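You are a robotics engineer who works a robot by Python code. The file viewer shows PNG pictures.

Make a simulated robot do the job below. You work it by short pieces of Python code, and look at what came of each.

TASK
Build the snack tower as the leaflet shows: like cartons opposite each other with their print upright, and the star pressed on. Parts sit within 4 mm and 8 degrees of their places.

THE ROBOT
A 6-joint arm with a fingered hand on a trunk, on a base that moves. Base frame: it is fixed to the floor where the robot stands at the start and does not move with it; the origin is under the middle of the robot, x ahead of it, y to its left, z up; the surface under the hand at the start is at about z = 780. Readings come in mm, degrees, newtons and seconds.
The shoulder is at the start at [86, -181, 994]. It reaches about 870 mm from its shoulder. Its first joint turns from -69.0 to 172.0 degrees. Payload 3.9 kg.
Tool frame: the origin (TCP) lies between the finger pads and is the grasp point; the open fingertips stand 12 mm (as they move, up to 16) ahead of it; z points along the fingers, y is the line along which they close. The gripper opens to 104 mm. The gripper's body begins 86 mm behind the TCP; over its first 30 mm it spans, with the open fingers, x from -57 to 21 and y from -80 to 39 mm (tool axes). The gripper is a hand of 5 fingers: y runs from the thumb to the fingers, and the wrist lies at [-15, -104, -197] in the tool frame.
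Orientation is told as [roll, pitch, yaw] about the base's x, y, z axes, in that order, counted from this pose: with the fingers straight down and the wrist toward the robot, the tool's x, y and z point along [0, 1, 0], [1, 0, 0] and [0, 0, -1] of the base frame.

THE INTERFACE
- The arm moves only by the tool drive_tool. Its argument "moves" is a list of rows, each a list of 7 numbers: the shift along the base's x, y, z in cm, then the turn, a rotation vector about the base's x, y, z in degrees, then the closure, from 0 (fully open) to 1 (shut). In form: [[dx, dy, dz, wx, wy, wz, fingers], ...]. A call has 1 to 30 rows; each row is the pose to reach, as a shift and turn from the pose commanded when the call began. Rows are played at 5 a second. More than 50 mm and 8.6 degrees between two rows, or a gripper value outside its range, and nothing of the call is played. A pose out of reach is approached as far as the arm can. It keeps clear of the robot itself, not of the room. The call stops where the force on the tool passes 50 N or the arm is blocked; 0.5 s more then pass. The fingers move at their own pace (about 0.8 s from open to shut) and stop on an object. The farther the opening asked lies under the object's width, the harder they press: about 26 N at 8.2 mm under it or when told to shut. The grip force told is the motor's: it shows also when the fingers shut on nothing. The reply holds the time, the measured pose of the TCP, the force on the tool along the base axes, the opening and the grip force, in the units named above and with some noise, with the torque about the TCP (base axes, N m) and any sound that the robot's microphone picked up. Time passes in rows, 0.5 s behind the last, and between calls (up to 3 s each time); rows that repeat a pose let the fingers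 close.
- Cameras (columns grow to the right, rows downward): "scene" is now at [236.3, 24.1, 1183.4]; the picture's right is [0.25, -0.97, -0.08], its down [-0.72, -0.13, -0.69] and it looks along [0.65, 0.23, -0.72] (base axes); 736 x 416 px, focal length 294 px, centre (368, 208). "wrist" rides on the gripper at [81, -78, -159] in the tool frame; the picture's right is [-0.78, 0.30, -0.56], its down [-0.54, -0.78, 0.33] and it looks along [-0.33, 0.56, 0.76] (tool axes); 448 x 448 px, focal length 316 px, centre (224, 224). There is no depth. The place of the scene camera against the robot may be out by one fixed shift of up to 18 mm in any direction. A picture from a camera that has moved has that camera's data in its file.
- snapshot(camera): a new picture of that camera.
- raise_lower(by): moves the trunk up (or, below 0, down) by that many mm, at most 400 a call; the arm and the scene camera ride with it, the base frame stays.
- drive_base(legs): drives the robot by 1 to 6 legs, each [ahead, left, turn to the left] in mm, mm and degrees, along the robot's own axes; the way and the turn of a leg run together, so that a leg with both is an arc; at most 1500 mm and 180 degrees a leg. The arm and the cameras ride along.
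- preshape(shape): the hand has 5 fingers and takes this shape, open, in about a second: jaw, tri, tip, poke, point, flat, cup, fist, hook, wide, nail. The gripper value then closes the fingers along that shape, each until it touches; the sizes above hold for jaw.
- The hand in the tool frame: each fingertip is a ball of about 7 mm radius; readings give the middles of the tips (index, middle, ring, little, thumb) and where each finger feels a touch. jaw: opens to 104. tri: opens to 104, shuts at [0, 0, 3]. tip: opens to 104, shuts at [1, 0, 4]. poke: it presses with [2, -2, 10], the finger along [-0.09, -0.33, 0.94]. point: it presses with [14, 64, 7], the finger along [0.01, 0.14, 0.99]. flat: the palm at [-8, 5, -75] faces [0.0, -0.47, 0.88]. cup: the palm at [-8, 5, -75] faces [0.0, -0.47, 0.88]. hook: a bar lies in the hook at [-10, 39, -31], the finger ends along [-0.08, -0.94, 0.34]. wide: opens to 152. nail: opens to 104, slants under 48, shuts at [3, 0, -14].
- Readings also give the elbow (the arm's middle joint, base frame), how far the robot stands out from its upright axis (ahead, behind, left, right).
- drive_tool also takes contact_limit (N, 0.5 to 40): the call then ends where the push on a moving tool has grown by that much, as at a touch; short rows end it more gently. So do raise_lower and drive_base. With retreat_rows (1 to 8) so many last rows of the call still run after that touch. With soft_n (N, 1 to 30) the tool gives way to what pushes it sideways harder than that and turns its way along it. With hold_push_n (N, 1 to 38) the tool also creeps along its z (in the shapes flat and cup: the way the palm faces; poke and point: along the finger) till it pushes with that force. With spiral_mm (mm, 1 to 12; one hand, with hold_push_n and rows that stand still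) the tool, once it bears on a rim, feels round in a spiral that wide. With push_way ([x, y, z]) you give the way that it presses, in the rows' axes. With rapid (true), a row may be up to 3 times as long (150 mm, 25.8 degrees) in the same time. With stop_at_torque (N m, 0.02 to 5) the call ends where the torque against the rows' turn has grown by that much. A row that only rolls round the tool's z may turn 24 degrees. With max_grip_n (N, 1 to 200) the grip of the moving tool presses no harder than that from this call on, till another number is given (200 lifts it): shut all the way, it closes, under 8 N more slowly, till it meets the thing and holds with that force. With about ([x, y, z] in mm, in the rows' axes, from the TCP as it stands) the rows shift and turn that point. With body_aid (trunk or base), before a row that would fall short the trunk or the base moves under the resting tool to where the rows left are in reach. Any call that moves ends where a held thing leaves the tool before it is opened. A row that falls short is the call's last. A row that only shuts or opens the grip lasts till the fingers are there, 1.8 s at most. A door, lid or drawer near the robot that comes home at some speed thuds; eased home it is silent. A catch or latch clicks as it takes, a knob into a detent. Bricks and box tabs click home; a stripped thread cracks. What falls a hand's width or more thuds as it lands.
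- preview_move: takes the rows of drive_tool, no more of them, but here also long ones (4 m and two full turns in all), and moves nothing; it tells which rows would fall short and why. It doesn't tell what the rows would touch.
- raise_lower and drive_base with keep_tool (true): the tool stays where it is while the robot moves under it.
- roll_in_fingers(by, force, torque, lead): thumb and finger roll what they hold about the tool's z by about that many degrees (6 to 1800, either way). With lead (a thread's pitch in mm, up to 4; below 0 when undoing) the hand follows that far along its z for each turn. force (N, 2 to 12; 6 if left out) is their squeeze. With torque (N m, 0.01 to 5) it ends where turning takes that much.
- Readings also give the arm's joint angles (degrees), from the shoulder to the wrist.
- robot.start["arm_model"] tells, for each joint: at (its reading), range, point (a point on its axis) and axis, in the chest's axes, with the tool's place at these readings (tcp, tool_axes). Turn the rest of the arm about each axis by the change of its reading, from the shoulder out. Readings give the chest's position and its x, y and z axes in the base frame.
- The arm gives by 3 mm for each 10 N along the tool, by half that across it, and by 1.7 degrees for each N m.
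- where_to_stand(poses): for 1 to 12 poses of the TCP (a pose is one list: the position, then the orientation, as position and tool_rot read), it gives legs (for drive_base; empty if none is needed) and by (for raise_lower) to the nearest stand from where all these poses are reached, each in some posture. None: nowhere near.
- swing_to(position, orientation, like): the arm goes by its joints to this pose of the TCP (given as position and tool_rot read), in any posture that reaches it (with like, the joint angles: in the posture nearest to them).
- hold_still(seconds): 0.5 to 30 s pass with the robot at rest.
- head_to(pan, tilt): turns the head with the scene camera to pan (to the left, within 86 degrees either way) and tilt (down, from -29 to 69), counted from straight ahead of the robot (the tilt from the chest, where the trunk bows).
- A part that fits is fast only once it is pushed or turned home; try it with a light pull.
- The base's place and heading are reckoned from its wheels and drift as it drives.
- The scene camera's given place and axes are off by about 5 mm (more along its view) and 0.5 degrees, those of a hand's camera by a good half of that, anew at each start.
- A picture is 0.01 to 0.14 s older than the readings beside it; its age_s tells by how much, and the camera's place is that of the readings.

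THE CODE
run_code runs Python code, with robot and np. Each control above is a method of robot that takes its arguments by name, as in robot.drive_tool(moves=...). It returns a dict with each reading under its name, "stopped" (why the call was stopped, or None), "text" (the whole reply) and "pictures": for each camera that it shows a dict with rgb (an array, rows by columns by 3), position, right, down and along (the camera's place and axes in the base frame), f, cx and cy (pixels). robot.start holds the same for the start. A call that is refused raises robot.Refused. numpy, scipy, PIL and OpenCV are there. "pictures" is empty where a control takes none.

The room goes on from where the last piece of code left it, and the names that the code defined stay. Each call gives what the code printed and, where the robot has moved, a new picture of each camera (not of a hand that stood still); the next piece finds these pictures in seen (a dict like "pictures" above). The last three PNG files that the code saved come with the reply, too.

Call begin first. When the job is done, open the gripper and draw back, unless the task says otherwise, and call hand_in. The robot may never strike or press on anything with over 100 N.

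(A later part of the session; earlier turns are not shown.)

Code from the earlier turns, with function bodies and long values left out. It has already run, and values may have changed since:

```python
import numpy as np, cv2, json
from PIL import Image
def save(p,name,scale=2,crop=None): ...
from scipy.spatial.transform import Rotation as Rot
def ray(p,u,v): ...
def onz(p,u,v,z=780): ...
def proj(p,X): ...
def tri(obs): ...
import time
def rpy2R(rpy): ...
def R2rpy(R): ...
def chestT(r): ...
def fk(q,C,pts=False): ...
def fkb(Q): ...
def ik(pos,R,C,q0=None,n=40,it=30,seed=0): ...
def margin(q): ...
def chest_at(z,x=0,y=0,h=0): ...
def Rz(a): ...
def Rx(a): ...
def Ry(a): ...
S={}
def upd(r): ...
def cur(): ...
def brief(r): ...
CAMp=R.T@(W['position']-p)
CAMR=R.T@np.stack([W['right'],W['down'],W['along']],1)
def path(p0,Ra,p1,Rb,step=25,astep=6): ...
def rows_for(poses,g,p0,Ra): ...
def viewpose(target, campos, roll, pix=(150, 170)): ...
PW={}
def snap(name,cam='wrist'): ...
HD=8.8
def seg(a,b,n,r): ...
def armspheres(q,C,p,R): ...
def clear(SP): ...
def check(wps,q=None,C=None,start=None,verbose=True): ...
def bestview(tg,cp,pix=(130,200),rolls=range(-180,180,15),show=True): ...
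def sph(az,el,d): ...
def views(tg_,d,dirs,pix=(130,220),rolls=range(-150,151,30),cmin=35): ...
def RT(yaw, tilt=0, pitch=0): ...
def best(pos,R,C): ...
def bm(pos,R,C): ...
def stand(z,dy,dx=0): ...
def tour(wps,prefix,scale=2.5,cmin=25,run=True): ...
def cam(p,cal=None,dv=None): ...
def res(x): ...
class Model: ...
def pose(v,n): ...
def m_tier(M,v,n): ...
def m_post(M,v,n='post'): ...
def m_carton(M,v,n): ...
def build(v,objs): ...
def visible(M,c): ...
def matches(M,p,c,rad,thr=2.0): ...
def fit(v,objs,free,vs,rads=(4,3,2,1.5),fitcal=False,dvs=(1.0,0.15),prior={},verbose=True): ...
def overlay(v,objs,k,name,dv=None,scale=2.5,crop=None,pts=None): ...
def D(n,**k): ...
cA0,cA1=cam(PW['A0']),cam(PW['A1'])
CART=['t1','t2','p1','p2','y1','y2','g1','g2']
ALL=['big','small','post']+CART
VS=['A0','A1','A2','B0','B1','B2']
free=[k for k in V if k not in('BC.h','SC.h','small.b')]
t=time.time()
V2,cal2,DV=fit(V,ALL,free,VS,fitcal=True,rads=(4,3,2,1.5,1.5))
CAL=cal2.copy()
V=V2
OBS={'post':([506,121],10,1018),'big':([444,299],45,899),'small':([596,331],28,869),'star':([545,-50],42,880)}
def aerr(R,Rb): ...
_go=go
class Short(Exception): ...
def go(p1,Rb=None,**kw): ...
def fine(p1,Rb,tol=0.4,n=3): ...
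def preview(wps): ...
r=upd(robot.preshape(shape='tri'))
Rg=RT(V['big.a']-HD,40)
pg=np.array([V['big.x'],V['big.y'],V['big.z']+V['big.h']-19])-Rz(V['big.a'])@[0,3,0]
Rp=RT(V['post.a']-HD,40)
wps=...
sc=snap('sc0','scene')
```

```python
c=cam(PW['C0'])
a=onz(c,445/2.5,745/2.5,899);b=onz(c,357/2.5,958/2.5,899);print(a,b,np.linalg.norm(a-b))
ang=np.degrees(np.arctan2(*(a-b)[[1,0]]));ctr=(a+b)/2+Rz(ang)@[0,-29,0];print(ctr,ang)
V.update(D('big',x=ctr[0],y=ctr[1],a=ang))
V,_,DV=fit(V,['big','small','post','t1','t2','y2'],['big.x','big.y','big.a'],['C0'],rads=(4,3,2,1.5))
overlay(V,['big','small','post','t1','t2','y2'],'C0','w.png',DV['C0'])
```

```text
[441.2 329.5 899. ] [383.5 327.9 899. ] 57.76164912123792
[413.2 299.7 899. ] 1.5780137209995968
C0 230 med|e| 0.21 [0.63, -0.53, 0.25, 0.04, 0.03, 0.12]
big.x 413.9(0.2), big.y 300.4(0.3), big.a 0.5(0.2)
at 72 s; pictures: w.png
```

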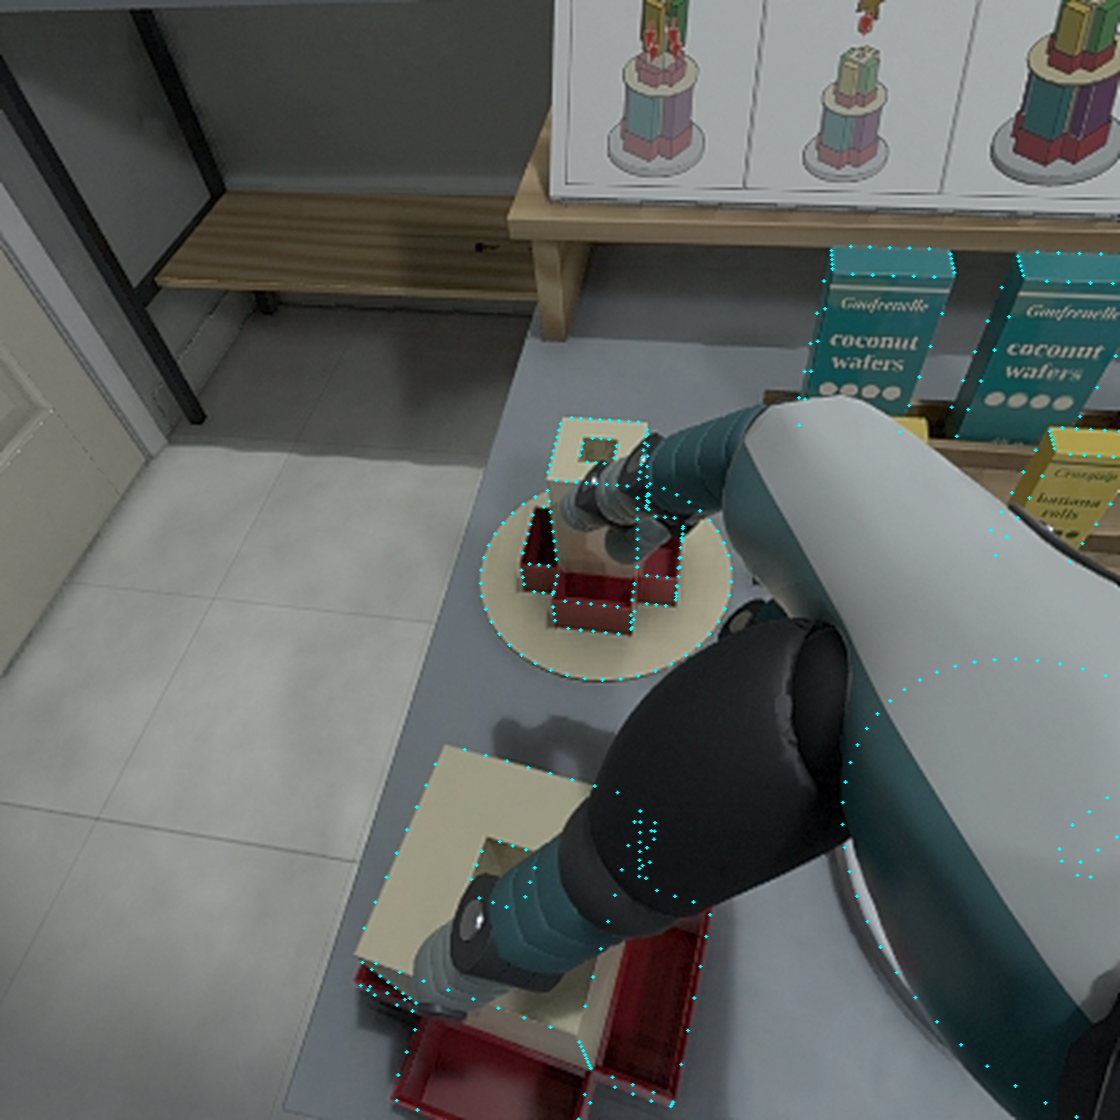

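```python
OBS['big']=([414,300],45,899)
Rg=RT(V['big.a']-HD,40);pg=np.array([V['big.x'],V['big.y'],V['big.z']+V['big.h']-19])-Rz(V['big.a'])@[0,3,0]
Rp=RT(V['post.a']-HD,40)
wps=[(pg+[0,0,50],Rg),(pg,Rg),(pg+[0,0,100],Rg),(np.array([470,260,1050]),Rp),(np.array([480,250,1135]),Rp),(np.array([506,118,1135]),Rp)]
check(wps);print(preview(wps))
go(*wps[0]);W=snap('C1')
V,_,DV=fit(V,['big','small','post','t1','t2','y2'],['big.x','big.y','big.a'],['C0','C1'],rads=(3,2,1.5))
overlay(V,['big','small','post','t1','t2','y2'],'C1','w.png',DV['C1'],scale=2)
```

```text
[414. 297. 930.] [40.  0.  0.] q [-13.  21.   0. 120.  41. -57.  29.] marg 24 dq 3 arm post 97 hand big 13
   [414. 297. 880.] [40.  0.  0.] q [-13.  17.   0. 112.  43. -52.  21.] marg 28 dq 4 arm big 70 hand big 4
   [414. 297. 980.] [40.  0.  0.] q [-12.  25.   0. 127.  41. -62.  37.] marg 17 dq 4 arm big 89 hand big 5
   [ 470  260 1050] [40.  0.  9.] q [  2.  42.   0. 120.  64. -64.  35.] marg 18 dq 6 arm post 105 hand post 60
   [ 480  250 1135] [40.  0.  9.] q [ 10.  52.   0. 123.  72. -67.  44.] marg 21 dq 3 arm post 125 hand post 86
   [ 506  118 1135] [40.  0.  9.] q [  6.  74.   0. 103. 103. -54.  19.] marg 23 dq 6 arm post 180 hand post 100
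every row is in reach
fingertips at the last pose, as now bent (base frame): [[562.0, 135.0, 1138.0], [565.0, 123.0, 1126.0], [508.0, 63.0, 1162.0], [509.0, 51.0, 1159.0], [447.0, 110.0, 1134.0]]
go: None p [415.4 296.9 930.1] err [ 1.5 -0.5  0.3] rot [40.1  0.3  0.6] aerr [0.1 0.3 0.1] F [0.5, -0.2, 0.4] gap 102.3 0.1 q [-13.  21.   0. 121.  41. -57.  30.]
C0 232 med|e| 0.19 [0.43, -0.58, 0.33, 0.04, 0.06, 0.13]
C1 241 med|e| 0.17 [1.08, 0.4, -0.39, 0.09, 0.1, -0.07]
big.x 414.0(0.2), big.y 300.6(0.2), big.a 0.6(0.1)
at 73 s; pictures: scene, wrist, w.png
```

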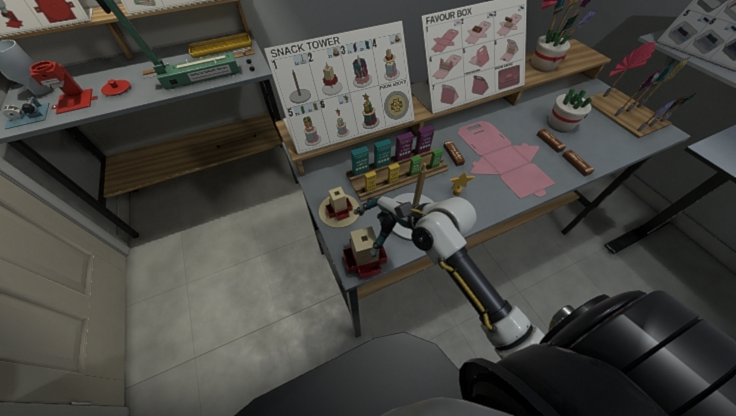

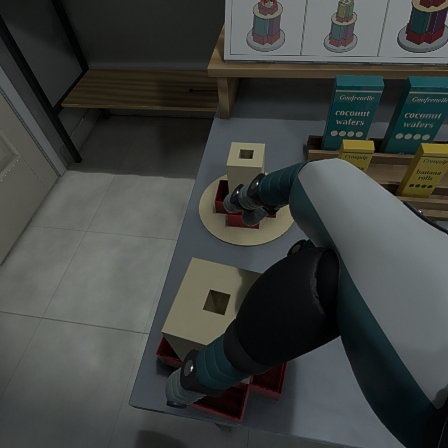

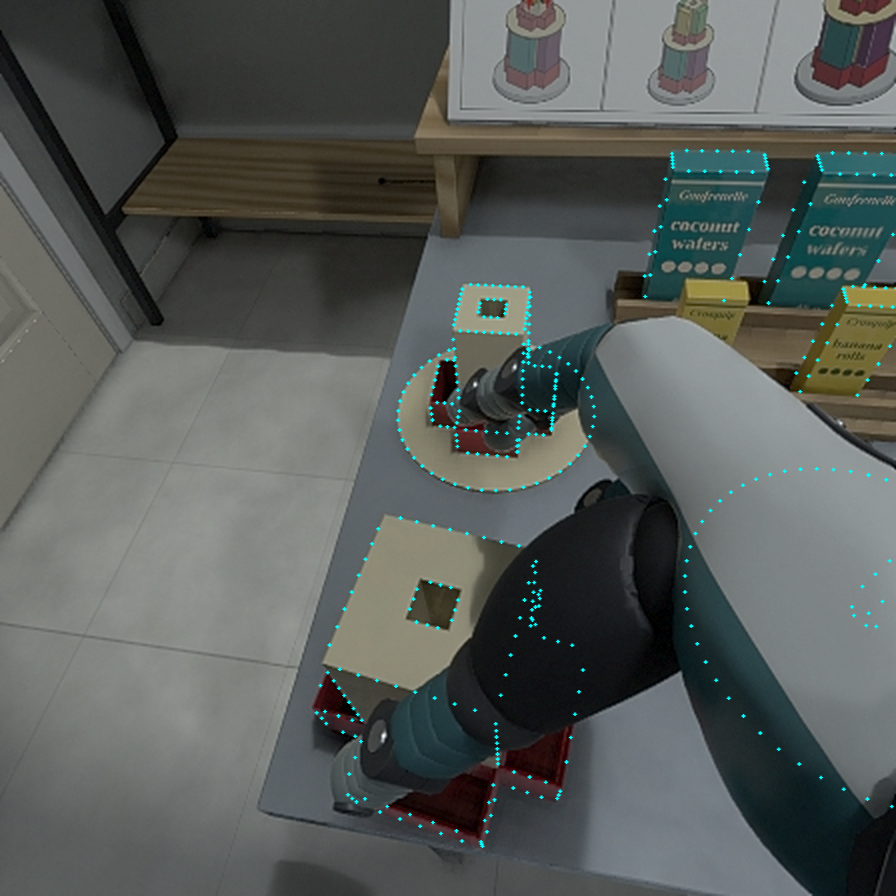

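```python
def grip(g,n=1,**kw):
    S['g']=g
    r=upd(robot.drive_tool(moves=[[0,0,0,0,0,0,g]]*n,**kw))
    print('grip',r['stopped'],'gap',r['finger_gap'],'gf',r['grip_force'],'F',r['contact_force'],'tips',r['fingertips'],[l for l in r['text'].split('\n') if 'touch' in l or 'sound' in l or 'hear' in l])
    return r
r=go(pg,Rg,contact_limit=4,step=10)
if not r['stopped']:
    fine(pg,Rg,tol=0.7)
    grip(0.3,2);W=snap('C2');save(W,'w0.png',2)
    r=grip(1.0,4,max_grip_n=18);print(r['text'])
    W=snap('C3');overlay(V,['big','small'],'C3','w.png',scale=2.5)
```

```text
go: None p [412.  298.3 880.2] err [-1.9  0.9  0.4] rot [39.6 -0.3  0.2] aerr [-0.4 -0.3 -0.3] F [-0.1, -0.4, -0.5] gap 102.3 0.1 q [-14.  17.   0. 113.  41. -52.  22.]
fine [414.7 296.5 880.9] err [ 0.8 -0.9  1.1] [-0.2, -0.1, 0.31]
grip None gap 72.4 gf 0.1 F [0.3, 0.0, 0.2] tips [[8.4, 42.8, 4.0], [-9.9, 43.4, 4.3], [-24.6, -6.6, -55.3], [-35.7, -7.9, -61.8], [0.3, -44.2, 2.7]] []
grip None gap 50.3 gf 17.7 F [0.7, -0.1, 0.6] tips [[8.7, 31.7, 3.6], [-8.8, 32.3, 4.4], [-24.6, -5.6, -63.4], [-36.7, -6.4, -69.1], [-0.3, -34.7, 3.1]] ['touch: [[8.9, 27.6, 4.2], [-9.2, 28.3, 3.7], -, -, [-0.5, -29.9, 2.9]]']
t: 81.6
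position: [414.8, 296.4, 880.8]
tool_rot: [39.8, -0.1, 0.8]
contact_force: [0.7, -0.1, 0.6]
mean force: [0.01, -0.02, 0.01]
moment: [-0.01, 0.01, -0.02]
finger_gap: 50.3
grip_force: 17.7
shape: tri
fingertips: [[8.7, 31.7, 3.6], [-8.8, 32.3, 4.4], [-24.6, -5.6, -63.4], [-36.7, -6.4, -69.1], [-0.3, -34.7, 3.1]]
touch: [[8.9, 27.6, 4.2], [-9.2, 28.3, 3.7], -, -, [-0.5, -29.9, 2.9]]
joint angles: [-13.0, 17.1, 0.0, 112.7, 42.4, -52.3, 21.3]
elbow: [-4.3, 143.0, 1029.4]
joints allow a turn about the tool's z of: [50.0, -130.0]
trunk travel left (down, up): [-449.0, 8.0]
robot x, y, heading: [-13.1, 421.5, 8.7]
stands out: [466.0, 306.0, 297.0, 361.0]
chest position: [-42.8, 414.2, 1345.6]
chest axes: [[0.9884, 0.1521, -0.0001], [-0.1521, 0.9884, 0.0026], [0.0005, -0.0026, 1.0]]
head pan, tilt: [-25.1, 54.9]
at 82 s; pictures: scene, wrist, w0.png, w.png
```

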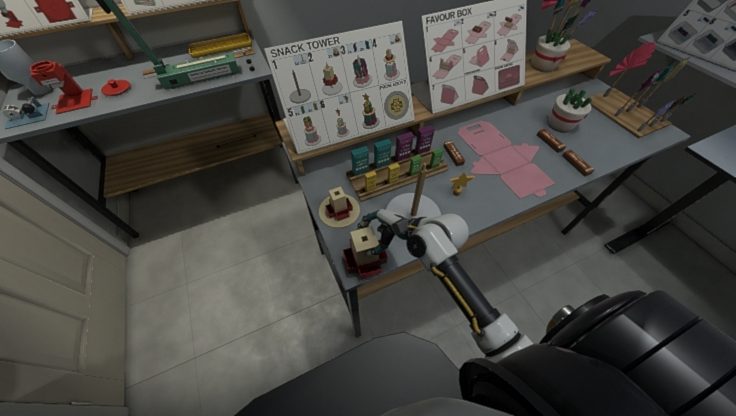

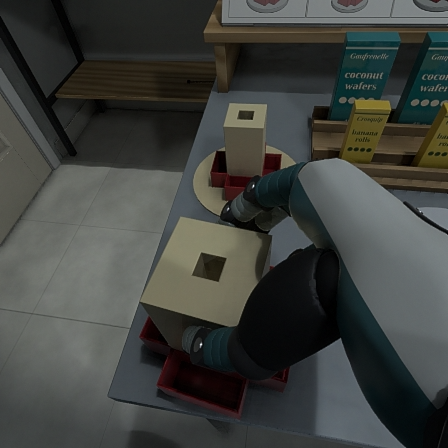

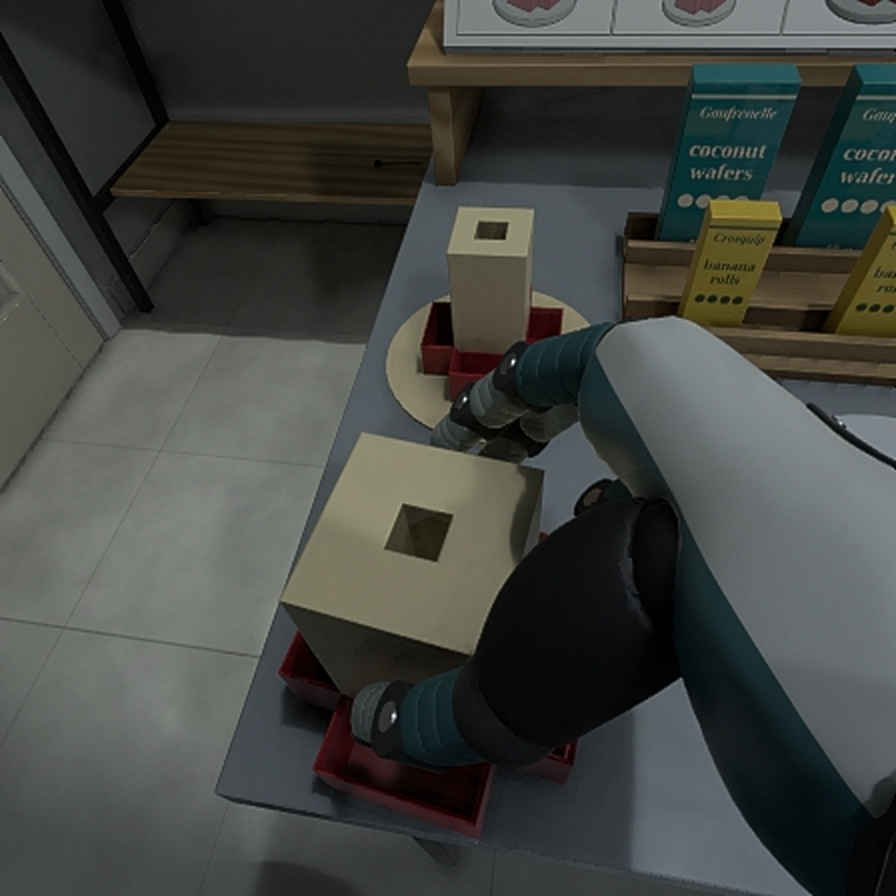

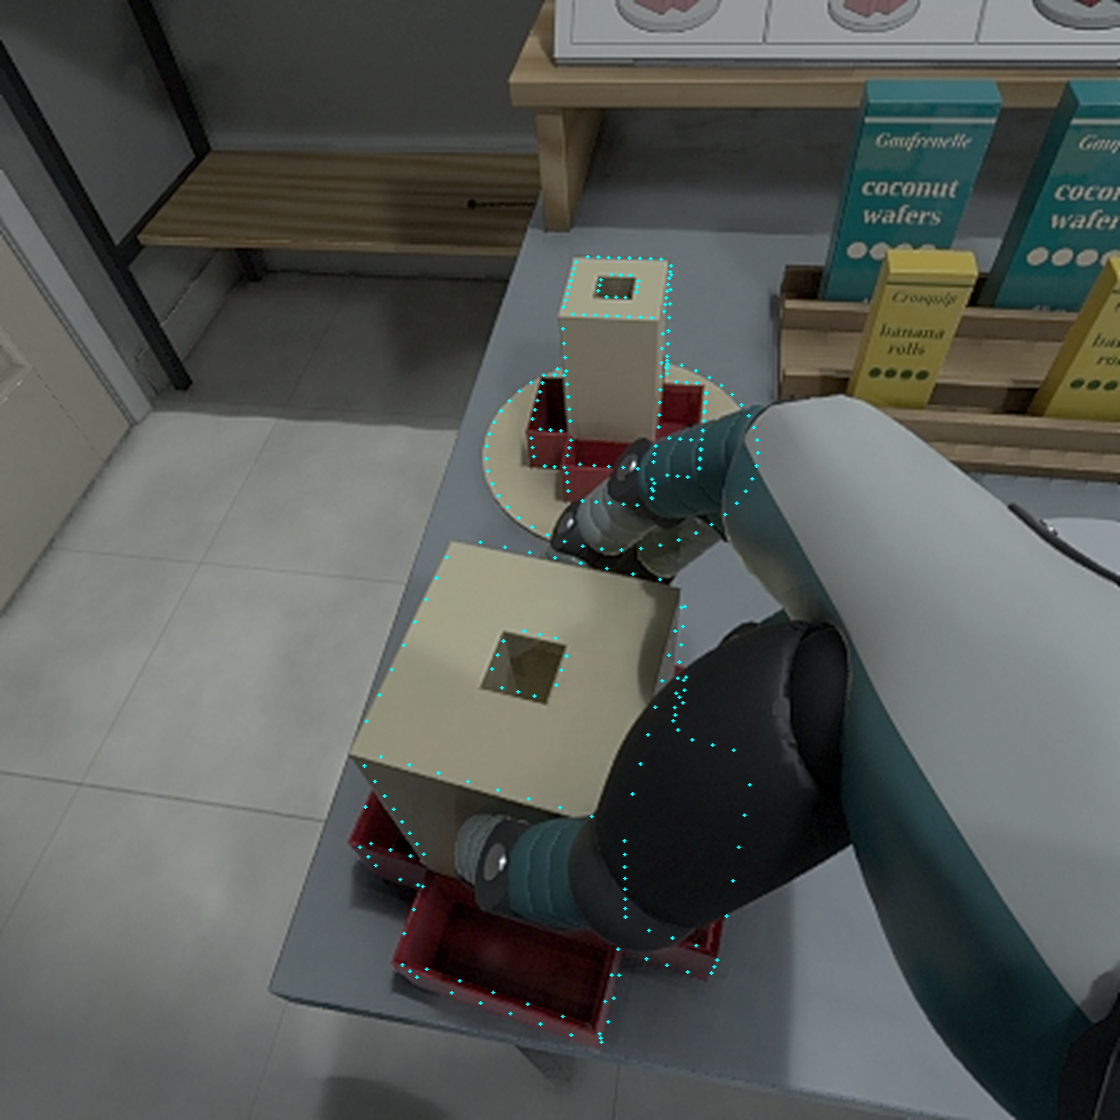

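```python
def tool2pix(X):
    X=(np.atleast_2d(X)-(CAMp+CAMR@CAL[:3]))@CAMR;return 224+316.5*X[:,:2]/X[:,2:]
def handmask(tips):
    m=np.zeros((448,448),np.uint8)
    cv2.fillPoly(m,[np.array([(448,220),(400,192),(345,156),(300,156),(286,200),(292,240),(262,266),(240,300),(232,335),(245,378),(270,382),(340,342),(345,370),(385,448),(448,448)],np.int32)],1)
    tp=tool2pix(np.array(tips,float));I=lambda a:(int(a[0]),int(a[1]))
    mid=(tp[4]+[250,335])/2+[-4,6]
    cv2.line(m,(255,340),I(mid),1,56);cv2.line(m,I(mid),I(tp[4]+[0,3]),1,44)
    for k,b in((0,(262,186)),(1,(280,208))):
        cv2.line(m,(305,178),b,1,38);e=tp[k]+[2,-14];cv2.line(m,b,I(e),1,32);cv2.line(m,I(e),I(tp[k]),1,30)
    for k in(2,3): cv2.line(m,(300,225),I(tp[k]),1,30)
    return m
_snap=snap
def snap(name,cam='wrist'):
    p=_snap(name,cam)
    if cam=='wrist': p['tips']=S['r']['fingertips'];p['mask']=handmask(p['tips'])
    return p
def force(t=1.0):
    r=upd(robot.hold_still(seconds=t));return np.array(r['mean force'])
p,R=cur()
go(p+[0,0,15],Rg,step=6);print(force())
go(pg+[0,0,100],Rg,step=15);print(force())
W=snap('D0')
def carry(v,n,p0,Ra,p1,Rb):
    o,R=pose(v,n);Rn=Rb@Ra.T@R;on=p1+Rb@Ra.T@(o-p0);return setpose(v,n,on,Rn)
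def setpose(v,n,o,R):
    v=dict(v);a,rx,ry=Rot.from_matrix(R).as_euler('ZXY',degrees=True);v.update(D(n,x=o[0],y=o[1],z=o[2],a=a,rx=rx,ry=ry));return v
def six(n): return [n+'.'+k for k in('x','y','z','a','rx','ry')]
Vh=carry(V,'big',PW['C3']['tp'],PW['C3']['tR'],W['tp'],W['tR'])
Vh,_,DV=fit(Vh,['big'],six('big'),['D0'],rads=(5,3,2,1.5),dvs=None)
im=overlay(Vh,['big'],'D0',None);m=cv2.resize(W['mask'],im.shape[:2][::-1])>0;im[m]=im[m]//2+np.array([60,0,0],np.uint8);Image.fromarray(im).save('w.png')
```

```text
go: None p [413.5 295.2 894.6] err [-1.3 -1.2 -1.2] rot [39.7 -0.1  0.7] aerr [-0.3 -0.1  0.2] F [-0.8, -0.4, -1.1] gap 50.3 17.7 q [-13.  18.   0. 116.  42. -54.  24.]
[-0.3 -0.2 -0.8]
go: None p [414.2 300.  981.3] err [0.3 2.6 1.5] rot [40.6  0.1  0.2] aerr [ 0.6  0.1 -0.3] F [-0.6, -0.3, -1.6] gap 50.3 18.0 q [-12.  24.   0. 128.  40. -62.  38.]
[-0.3  0.1 -0.6]
D0 80 med|e| 0.18 [0.0, 0.0, 0.0, 0.0, 0.0, 0.0]
big.x 413.1(0.1), big.y 304.0(0.2), big.z 881.2(0.5), big.a 0.6(0.2), big.rx 0.4(0.1), big.ry 0.3(0.1)
at 87 s; pictures: scene, wrist, w.png
```

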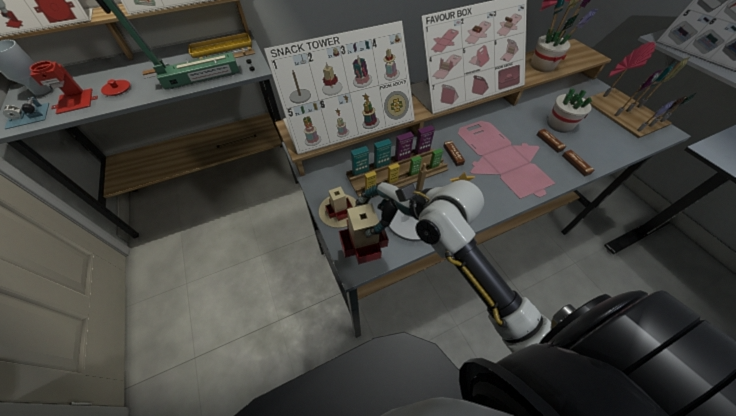

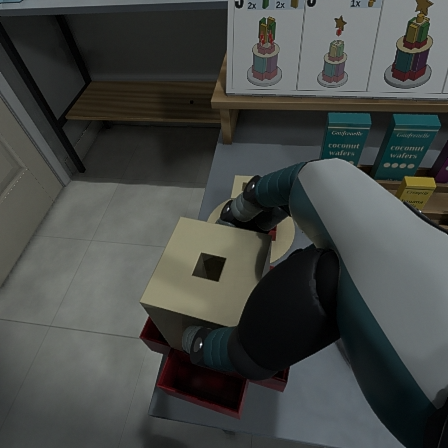

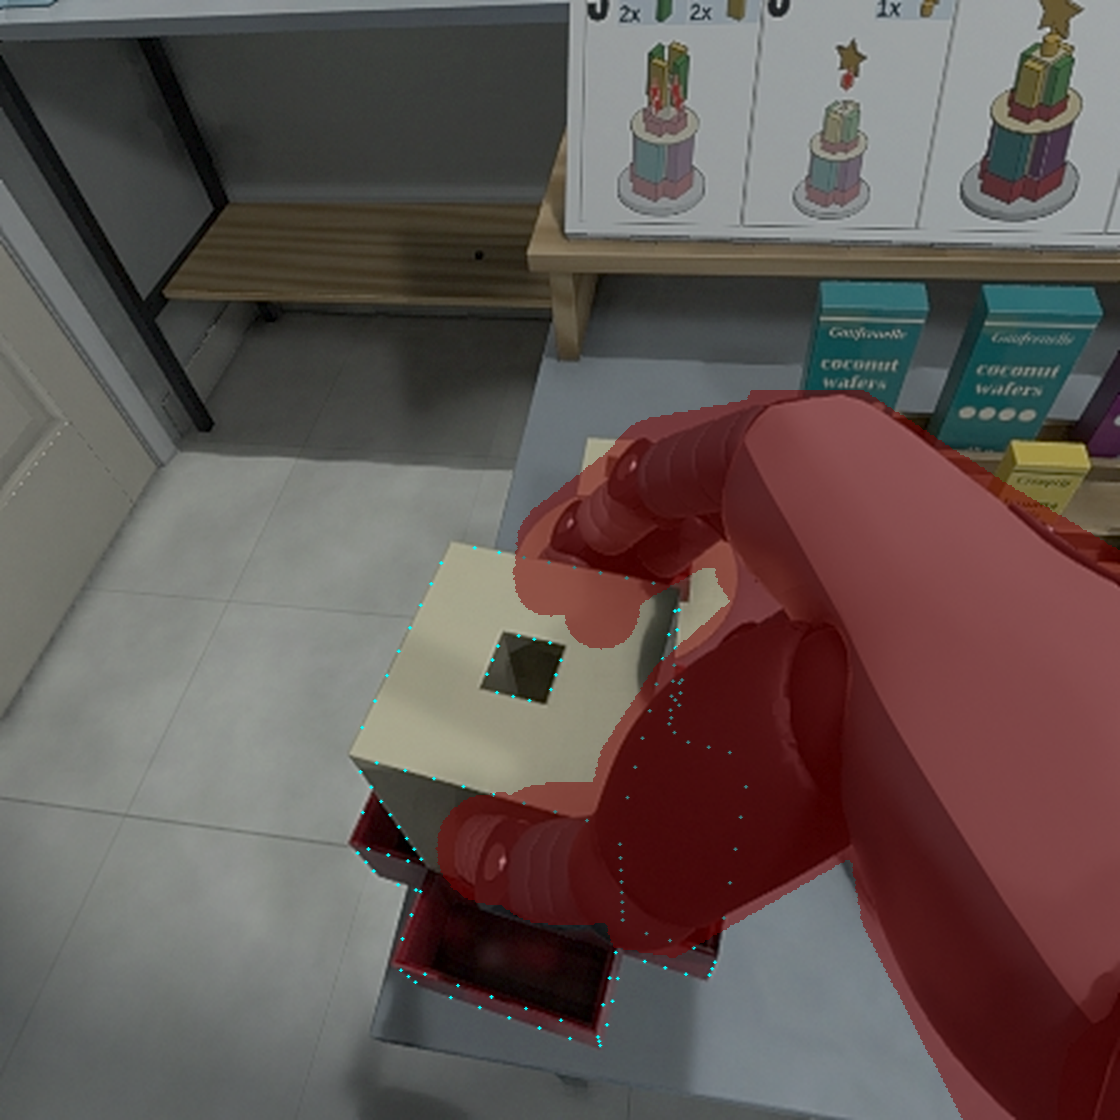

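```python
def inhand(v,n,W):
    o,R=pose(v,n);return W['tR'].T@(o-W['tp']),W['tR'].T@R
def toolfor(ih,o,R):
    Rt=R@ih[1].T;return np.array(o,float)-Rt@ih[0],Rt
def objnow(ih):
    p,R=cur();return p+R@ih[0],R@ih[1]
IH=inhand(Vh,'big',W)
px,py,pa=V['post.x'],V['post.y'],V['post.a']
p1,R1=toolfor(IH,[px,py,1048],Rz(pa))
wps=[(np.array([460,270,1060]),R1),(np.array([480,250,p1[2]]),R1),(p1,R1)]
check(wps)
for w in wps: go(*w,step=20)
p1,R1=toolfor(IH,[px,py,1036],Rz(pa));go(p1,R1,step=4)
W=snap('D1');o,R=objnow(IH);print(o,Rot.from_matrix(R).as_euler('ZXY',degrees=True))
Vh=setpose(V,'big',o,R)
Vh,_,DV=fit(Vh,ALL,six('big'),['D1'],rads=(3,2,1.5))
overlay(Vh,ALL,'D1','w.png',DV['D1'])
sc=snap('sc1','scene');save(sc,'s.png',6,(340,90,500,250))
```

```text
[ 460  270 1060] [40. -0.  8.] q [  1.  42.   0. 124.  62. -64.  39.] marg 17 dq 6 arm post 115 hand post 69
   [ 480.  250. 1148.] [40. -0.  8.] q [ 11.  54.   0. 124.  73. -67.  46.] marg 20 dq 3 arm post 138 hand post 97
   [ 507.  118. 1148.] [40. -0.  8.] q [  7.  76.   0. 103. 104. -54.  20.] marg 23 dq 6 arm post 192 hand post 112
go: None p [ 460.8  269.5 1060.9] err [ 0.8 -0.5  0.9] rot [39.8 -0.7  8. ] aerr [-0.3 -0.5 -0.2] F [-1.0, -0.4, -0.1] gap 50.3 17.9 q [  1.  42.   0. 125.  60. -65.  40.]
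go: None p [ 478.4  251.1 1145.3] err [-1.6  1.1 -2.6] rot [40.1  0.   8.2] aerr [-0.1  0.2 -0. ] F [0.4, 0.0, -0.5] gap 49.7 17.7 q [ 10.  54.   0. 126.  72. -66.  47.]
go: None p [ 508.4  115.6 1149.3] err [ 1.4 -1.9  1.4] rot [40.3 -0.1  8.1] aerr [ 0.1  0.2 -0.1] F [-0.4, -0.6, 0.2] gap 50.0 17.5 q [  6.  78.   0. 104. 106. -52.  21.]
go: None p [ 507.1  118.8 1136.3] err [0.1 1.3 0.4] rot [40.1 -0.1  8.6] aerr [-0.1  0.1  0.4] F [0.0, 0.4, -0.9] gap 50.1 18.5 q [  5.  76.   0. 104. 104. -52.  20.]
[ 505.5  122.1 1036.9] [ 9.  -0.1  0.1]
D1 171 med|e| 0.10 [0.25, -0.29, 0.02, 0.07, 0.05, 0.07]
big.x 504.3(0.5), big.y 120.0(0.5), big.z 1035.6(0.8), big.a 8.5(0.2), big.rx -1.3(0.2), big.ry 1.4(0.3)
at 95 s; pictures: scene, wrist, w.png, s.png
```

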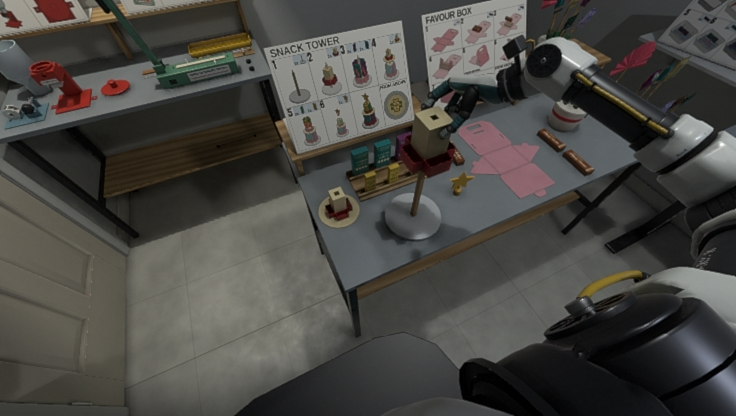

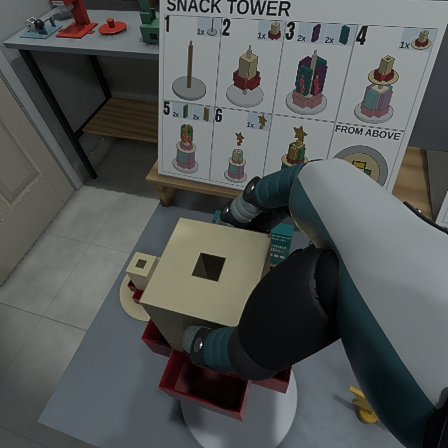

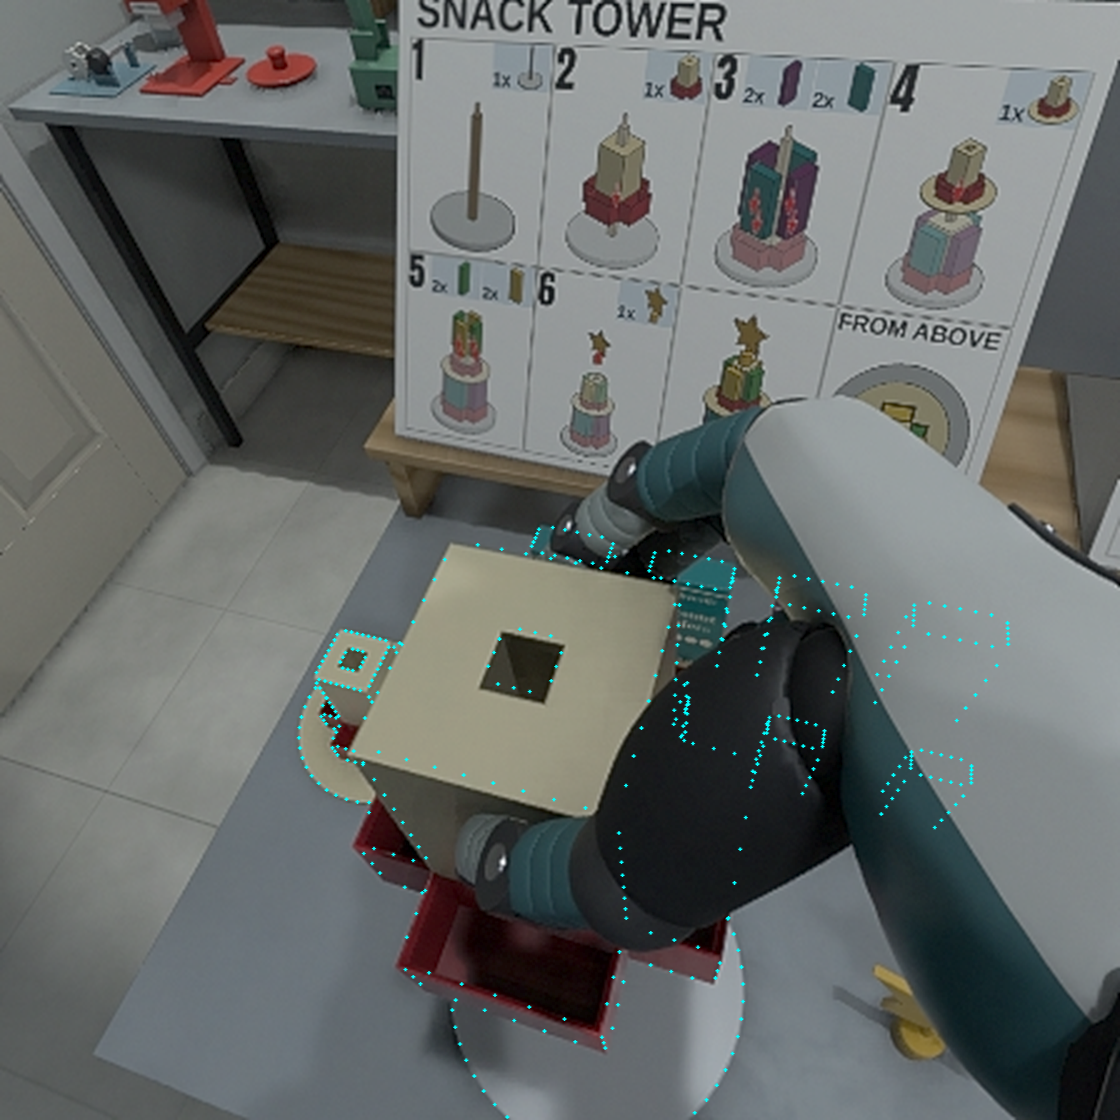

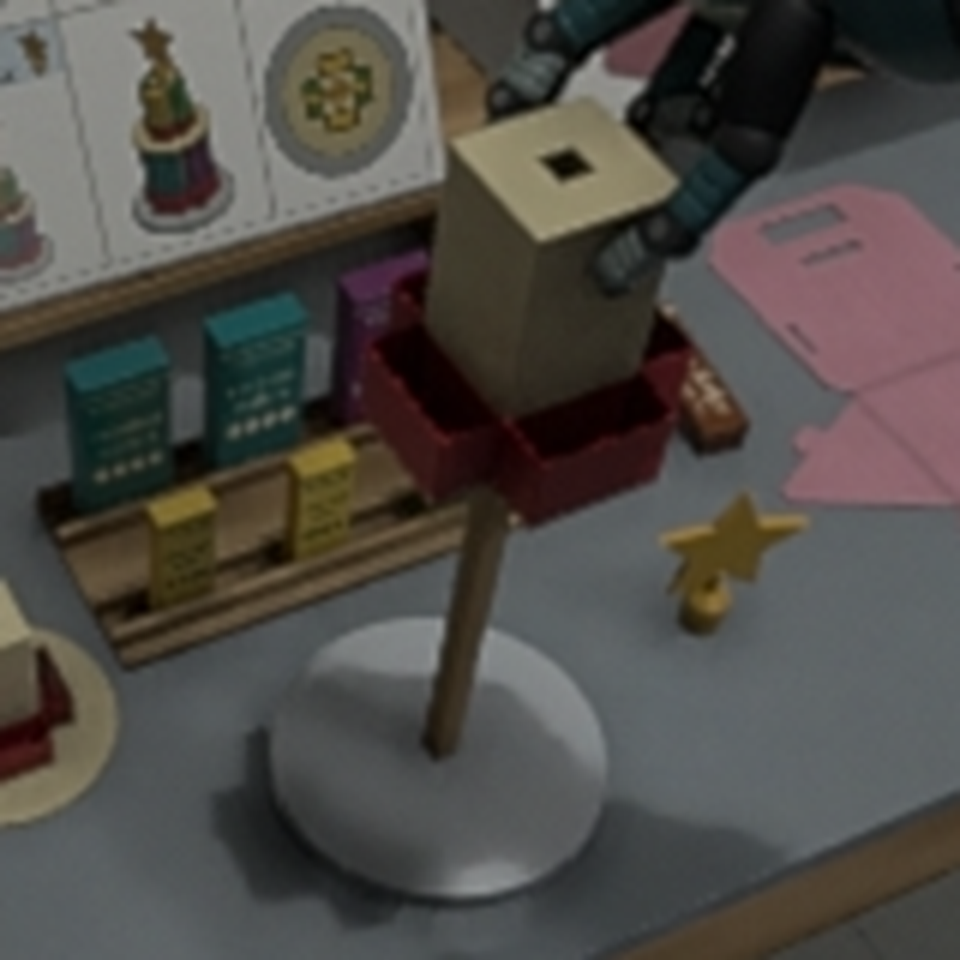

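```python
def thumbmask(tips):
    m=np.zeros((448,448),np.uint8)
    cv2.fillPoly(m,[np.array([(448,220),(400,192),(345,156),(300,156),(286,200),(305,244),(280,252),(258,272),(242,298),(235,335),(245,378),(270,382),(340,342),(345,370),(385,448),(448,448)],np.int32)],1)
    tp=tool2pix(np.array(tips,float));I=lambda a:(int(a[0]),int(a[1]))
    mid=(tp[4]+[250,335])/2+[-4,10]
    cv2.line(m,(255,345),I(mid),1,46);cv2.line(m,I(mid),I(tp[4]+[0,5]),1,38)
    cv2.line(m,(305,178),(255,188),1,34)
    return m
W=PW['D1'];W['mask']=thumbmask(W['tips'])
for it in range(2):
    Vh,_,DV=fit(Vh,ALL,six('big'),['D1'],rads=(4,3,2,1.5))
overlay(Vh,ALL,'D1','w.png',DV['D1'],scale=5,crop=(110,190,320,448))
```

```text
D1 235 med|e| 0.12 [0.15, -0.31, 0.19, 0.06, 0.05, 0.05]
big.x 504.0(0.4), big.y 120.4(0.4), big.z 1036.5(0.6), big.a 8.8(0.2), big.rx -1.0(0.2), big.ry 0.4(0.1)
D1 235 med|e| 0.12 [0.15, -0.31, 0.19, 0.06, 0.05, 0.05]
big.x 504.0(0.4), big.y 120.4(0.4), big.z 1036.5(0.6), big.a 8.8(0.2), big.rx -1.0(0.2), big.ry 0.4(0.1)
at 95 s; pictures: w.png
```

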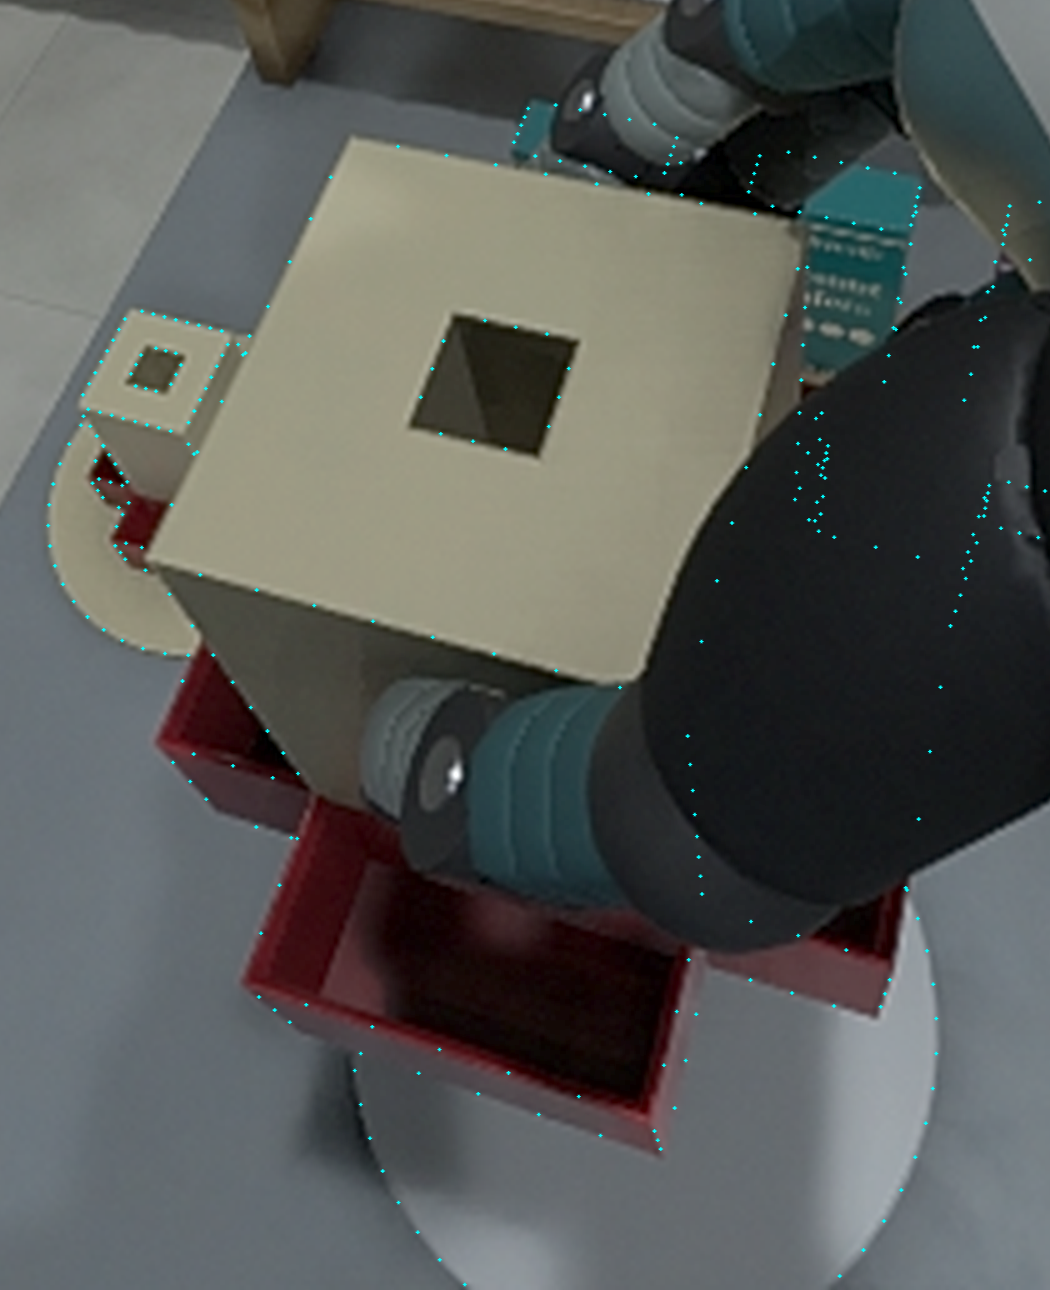

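```python
IH=inhand(Vh,'big',W)
def ostate(ih):
    o,R=objnow(ih);return np.round(o,1).tolist(),np.round(Rot.from_matrix(R).as_euler('ZXY',degrees=True),1).tolist()
for z in [1029,1022,1010,1000,985]:
    p1,R1=toolfor(IH,[px,py,z],Rz(pa))
    r=go(p1,R1,step=3,contact_limit=4,quiet=True);print(ostate(IH),force(0.5),r['moment'])
    if r['stopped']: break
W=snap('D2');W['mask']=thumbmask(W['tips']);Vh=setpose(V,'big',*objnow(IH))
Vh,_,DV=fit(Vh,ALL,six('big'),['D2'],rads=(4,3,2,1.5,1.5))
```

```text
([506.8, 120.0, 1028.6], [8.3, -0.2, -0.4]) [ 0.2  0.  -0.6] [0.0, 0.0, 0.0]
([505.4, 121.4, 1022.7], [8.8, 0.1, 0.2]) [-0.4 -0.2 -0.5] [-0.01, 0.0, 0.0]
([505.6, 121.7, 1009.8], [8.4, 0.2, 0.1]) [ 0.3 -0.2 -0.3] [-0.03, 0.04, 0.01]
([505.5, 121.0, 1000.9], [8.8, -0.1, -0.1]) [ 0.1 -0.  -0.3] [0.0, 0.01, 0.02]
([507.1, 120.8, 983.5], [8.3, 0.2, -0.1]) [-0.7  0.4 -0.2] [0.05, 0.01, 0.01]
D2 257 med|e| 0.16 [0.03, 0.82, 0.45, -0.09, 0.07, -0.01]
big.x 506.3(0.4), big.y 121.5(0.4), big.z 984.1(0.6), big.a 8.9(0.2), big.rx 0.4(0.2), big.ry 0.2(0.1)
at 105 s; pictures: scene, wrist
```

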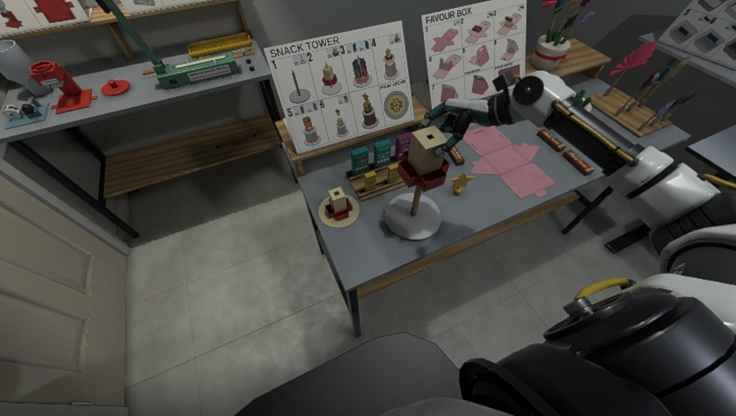

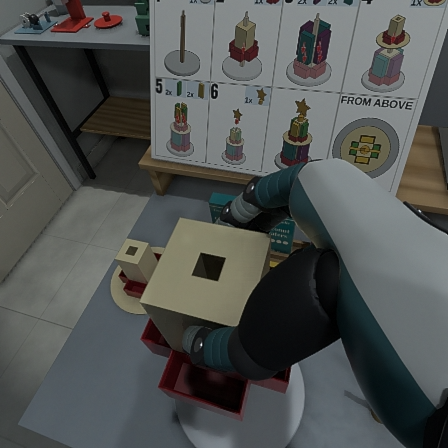

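```python
IH=inhand(Vh,'big',W)
for z in [960,935,910,885,860,835,812]:
    p1,R1=toolfor(IH,[px,py,z],Rz(pa))
    r=go(p1,R1,step=5,contact_limit=5,quiet=True);F=force(0.5);print(ostate(IH),F,r['moment'])
    if r['stopped'] or np.linalg.norm(F)>4: break
W=snap('D3');W['mask']=thumbmask(W['tips']);Vh=setpose(V,'big',*objnow(IH))
Vh,_,DV=fit(Vh,ALL,six('big')+['post.x','post.y'],['D3'],rads=(4,3,2,1.5,1.5))
overlay(Vh,ALL,'D3','w.png',DV['D3'])
```

```text
([505.4, 119.7, 960.3], [8.9, -0.2, 0.0]) [ 0.  -0.1 -0.4] [-0.03, 0.04, 0.0]
([506.0, 121.7, 934.9], [8.5, -0.2, 0.1]) [-1.5 -0.9  0.1] [-0.03, 0.02, 0.01]
([505.8, 123.4, 910.3], [8.7, 0.5, -0.1]) [-0.5 -0.6 -0.5] [-0.02, 0.01, -0.03]
([507.6, 121.6, 885.3], [8.2, -0.0, -0.1]) [-2.2  1.2  0.5] [-0.01, 0.05, 0.03]
([505.7, 121.8, 859.6], [8.7, 0.1, -0.2]) [1.1 2.5 0.5] [-0.01, 0.02, 0.01]
([505.9, 121.7, 833.5], [8.7, 0.2, 0.0]) [-0.2  4.8  1.1] [-0.01, -0.01, -0.01]
D3 428 med|e| 0.16 [0.41, 0.16, 0.84, -0.07, 0.02, 0.03]
big.x 506.1(0.2), big.y 120.4(0.3), big.z 834.8(0.4), big.a 8.6(0.2), big.rx -0.0(0.1), big.ry -0.1(0.1), post.x 506.0(0.2), post.y 120.9(0.3)
at 118 s; pictures: scene, wrist, w.png
```

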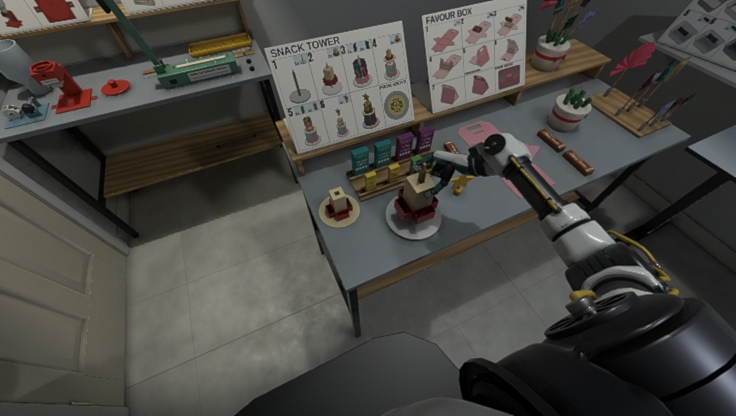

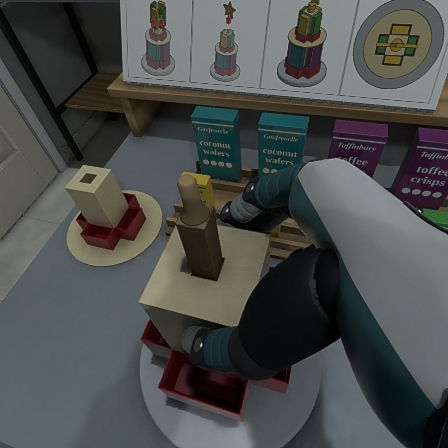

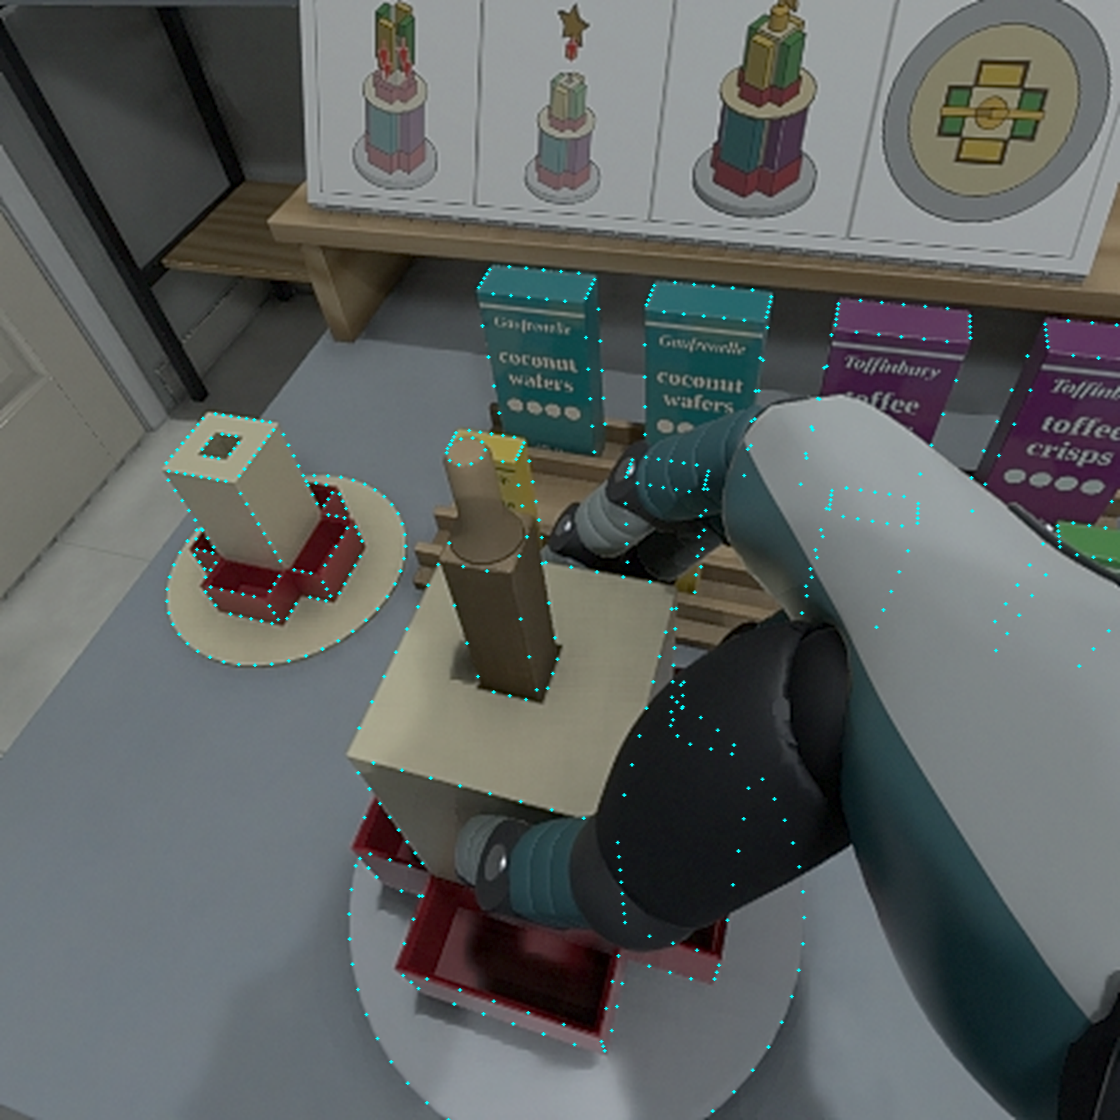

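```python
def rel(d,n=None,rot=(0,0,0),step=4,hold=0,**kw):
    d=np.array(d,float);n=n or int(max(1,np.ceil(np.linalg.norm(d)/step)))
    rows=[list(map(float,np.r_[d*k/n/10,np.array(rot)*k/n,S['g']])) for k in range(1,n+1)];rows+=[rows[-1]]*hold
    return upd(robot.drive_tool(moves=rows,**kw))
IH=inhand(Vh,'big',W)
F=force(0.5)
for k in range(8):
    z=objnow(IH)[0][2];dz=-min(12,max(3,z-797))
    d=np.r_[np.clip(F[:2]*0.3,-1.5,1.5),dz]
    r=rel(d,step=3,contact_limit=4);F=force(0.5);print(r['stopped'],ostate(IH),F,r['moment'])
    if F[2]>2.5 and objnow(IH)[0][2]<799: break
```

```text
None ([505.3, 119.8, 823.5], [8.5, -0.1, -0.2]) [1.3 2.7 0.9] [-0.01, 0.03, 0.0]
None ([504.8, 120.1, 812.4], [8.5, -0.1, -0.0]) [ 2.  -0.1  0.2] [-0.01, 0.01, -0.04]
None ([506.3, 120.2, 799.8], [8.5, -0.1, -0.0]) [-0.5 -0.1 -0.9] [-0.06, 0.01, 0.03]
None ([506.7, 120.3, 797.1], [8.5, -0.1, -0.1]) [0.8 0.8 1.7] [-0.02, 0.01, 0.02]
stopped in row 2: the force on the tool changed by as much as was asked; the commanded pose now lies on the row's line, as far along as the tool got ([505.9, 119.5, 796.4], [8.5, -0.1, -0.0]) [0.4 0.4 2.4] [0.01, 0.04, -0.05]
None ([506.0, 119.6, 796.0], [8.5, -0.1, -0.0]) [-0.1 -0.4  6.4] [0.0, 0.1, 0.0]
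at 129 s; pictures: scene, wrist
```

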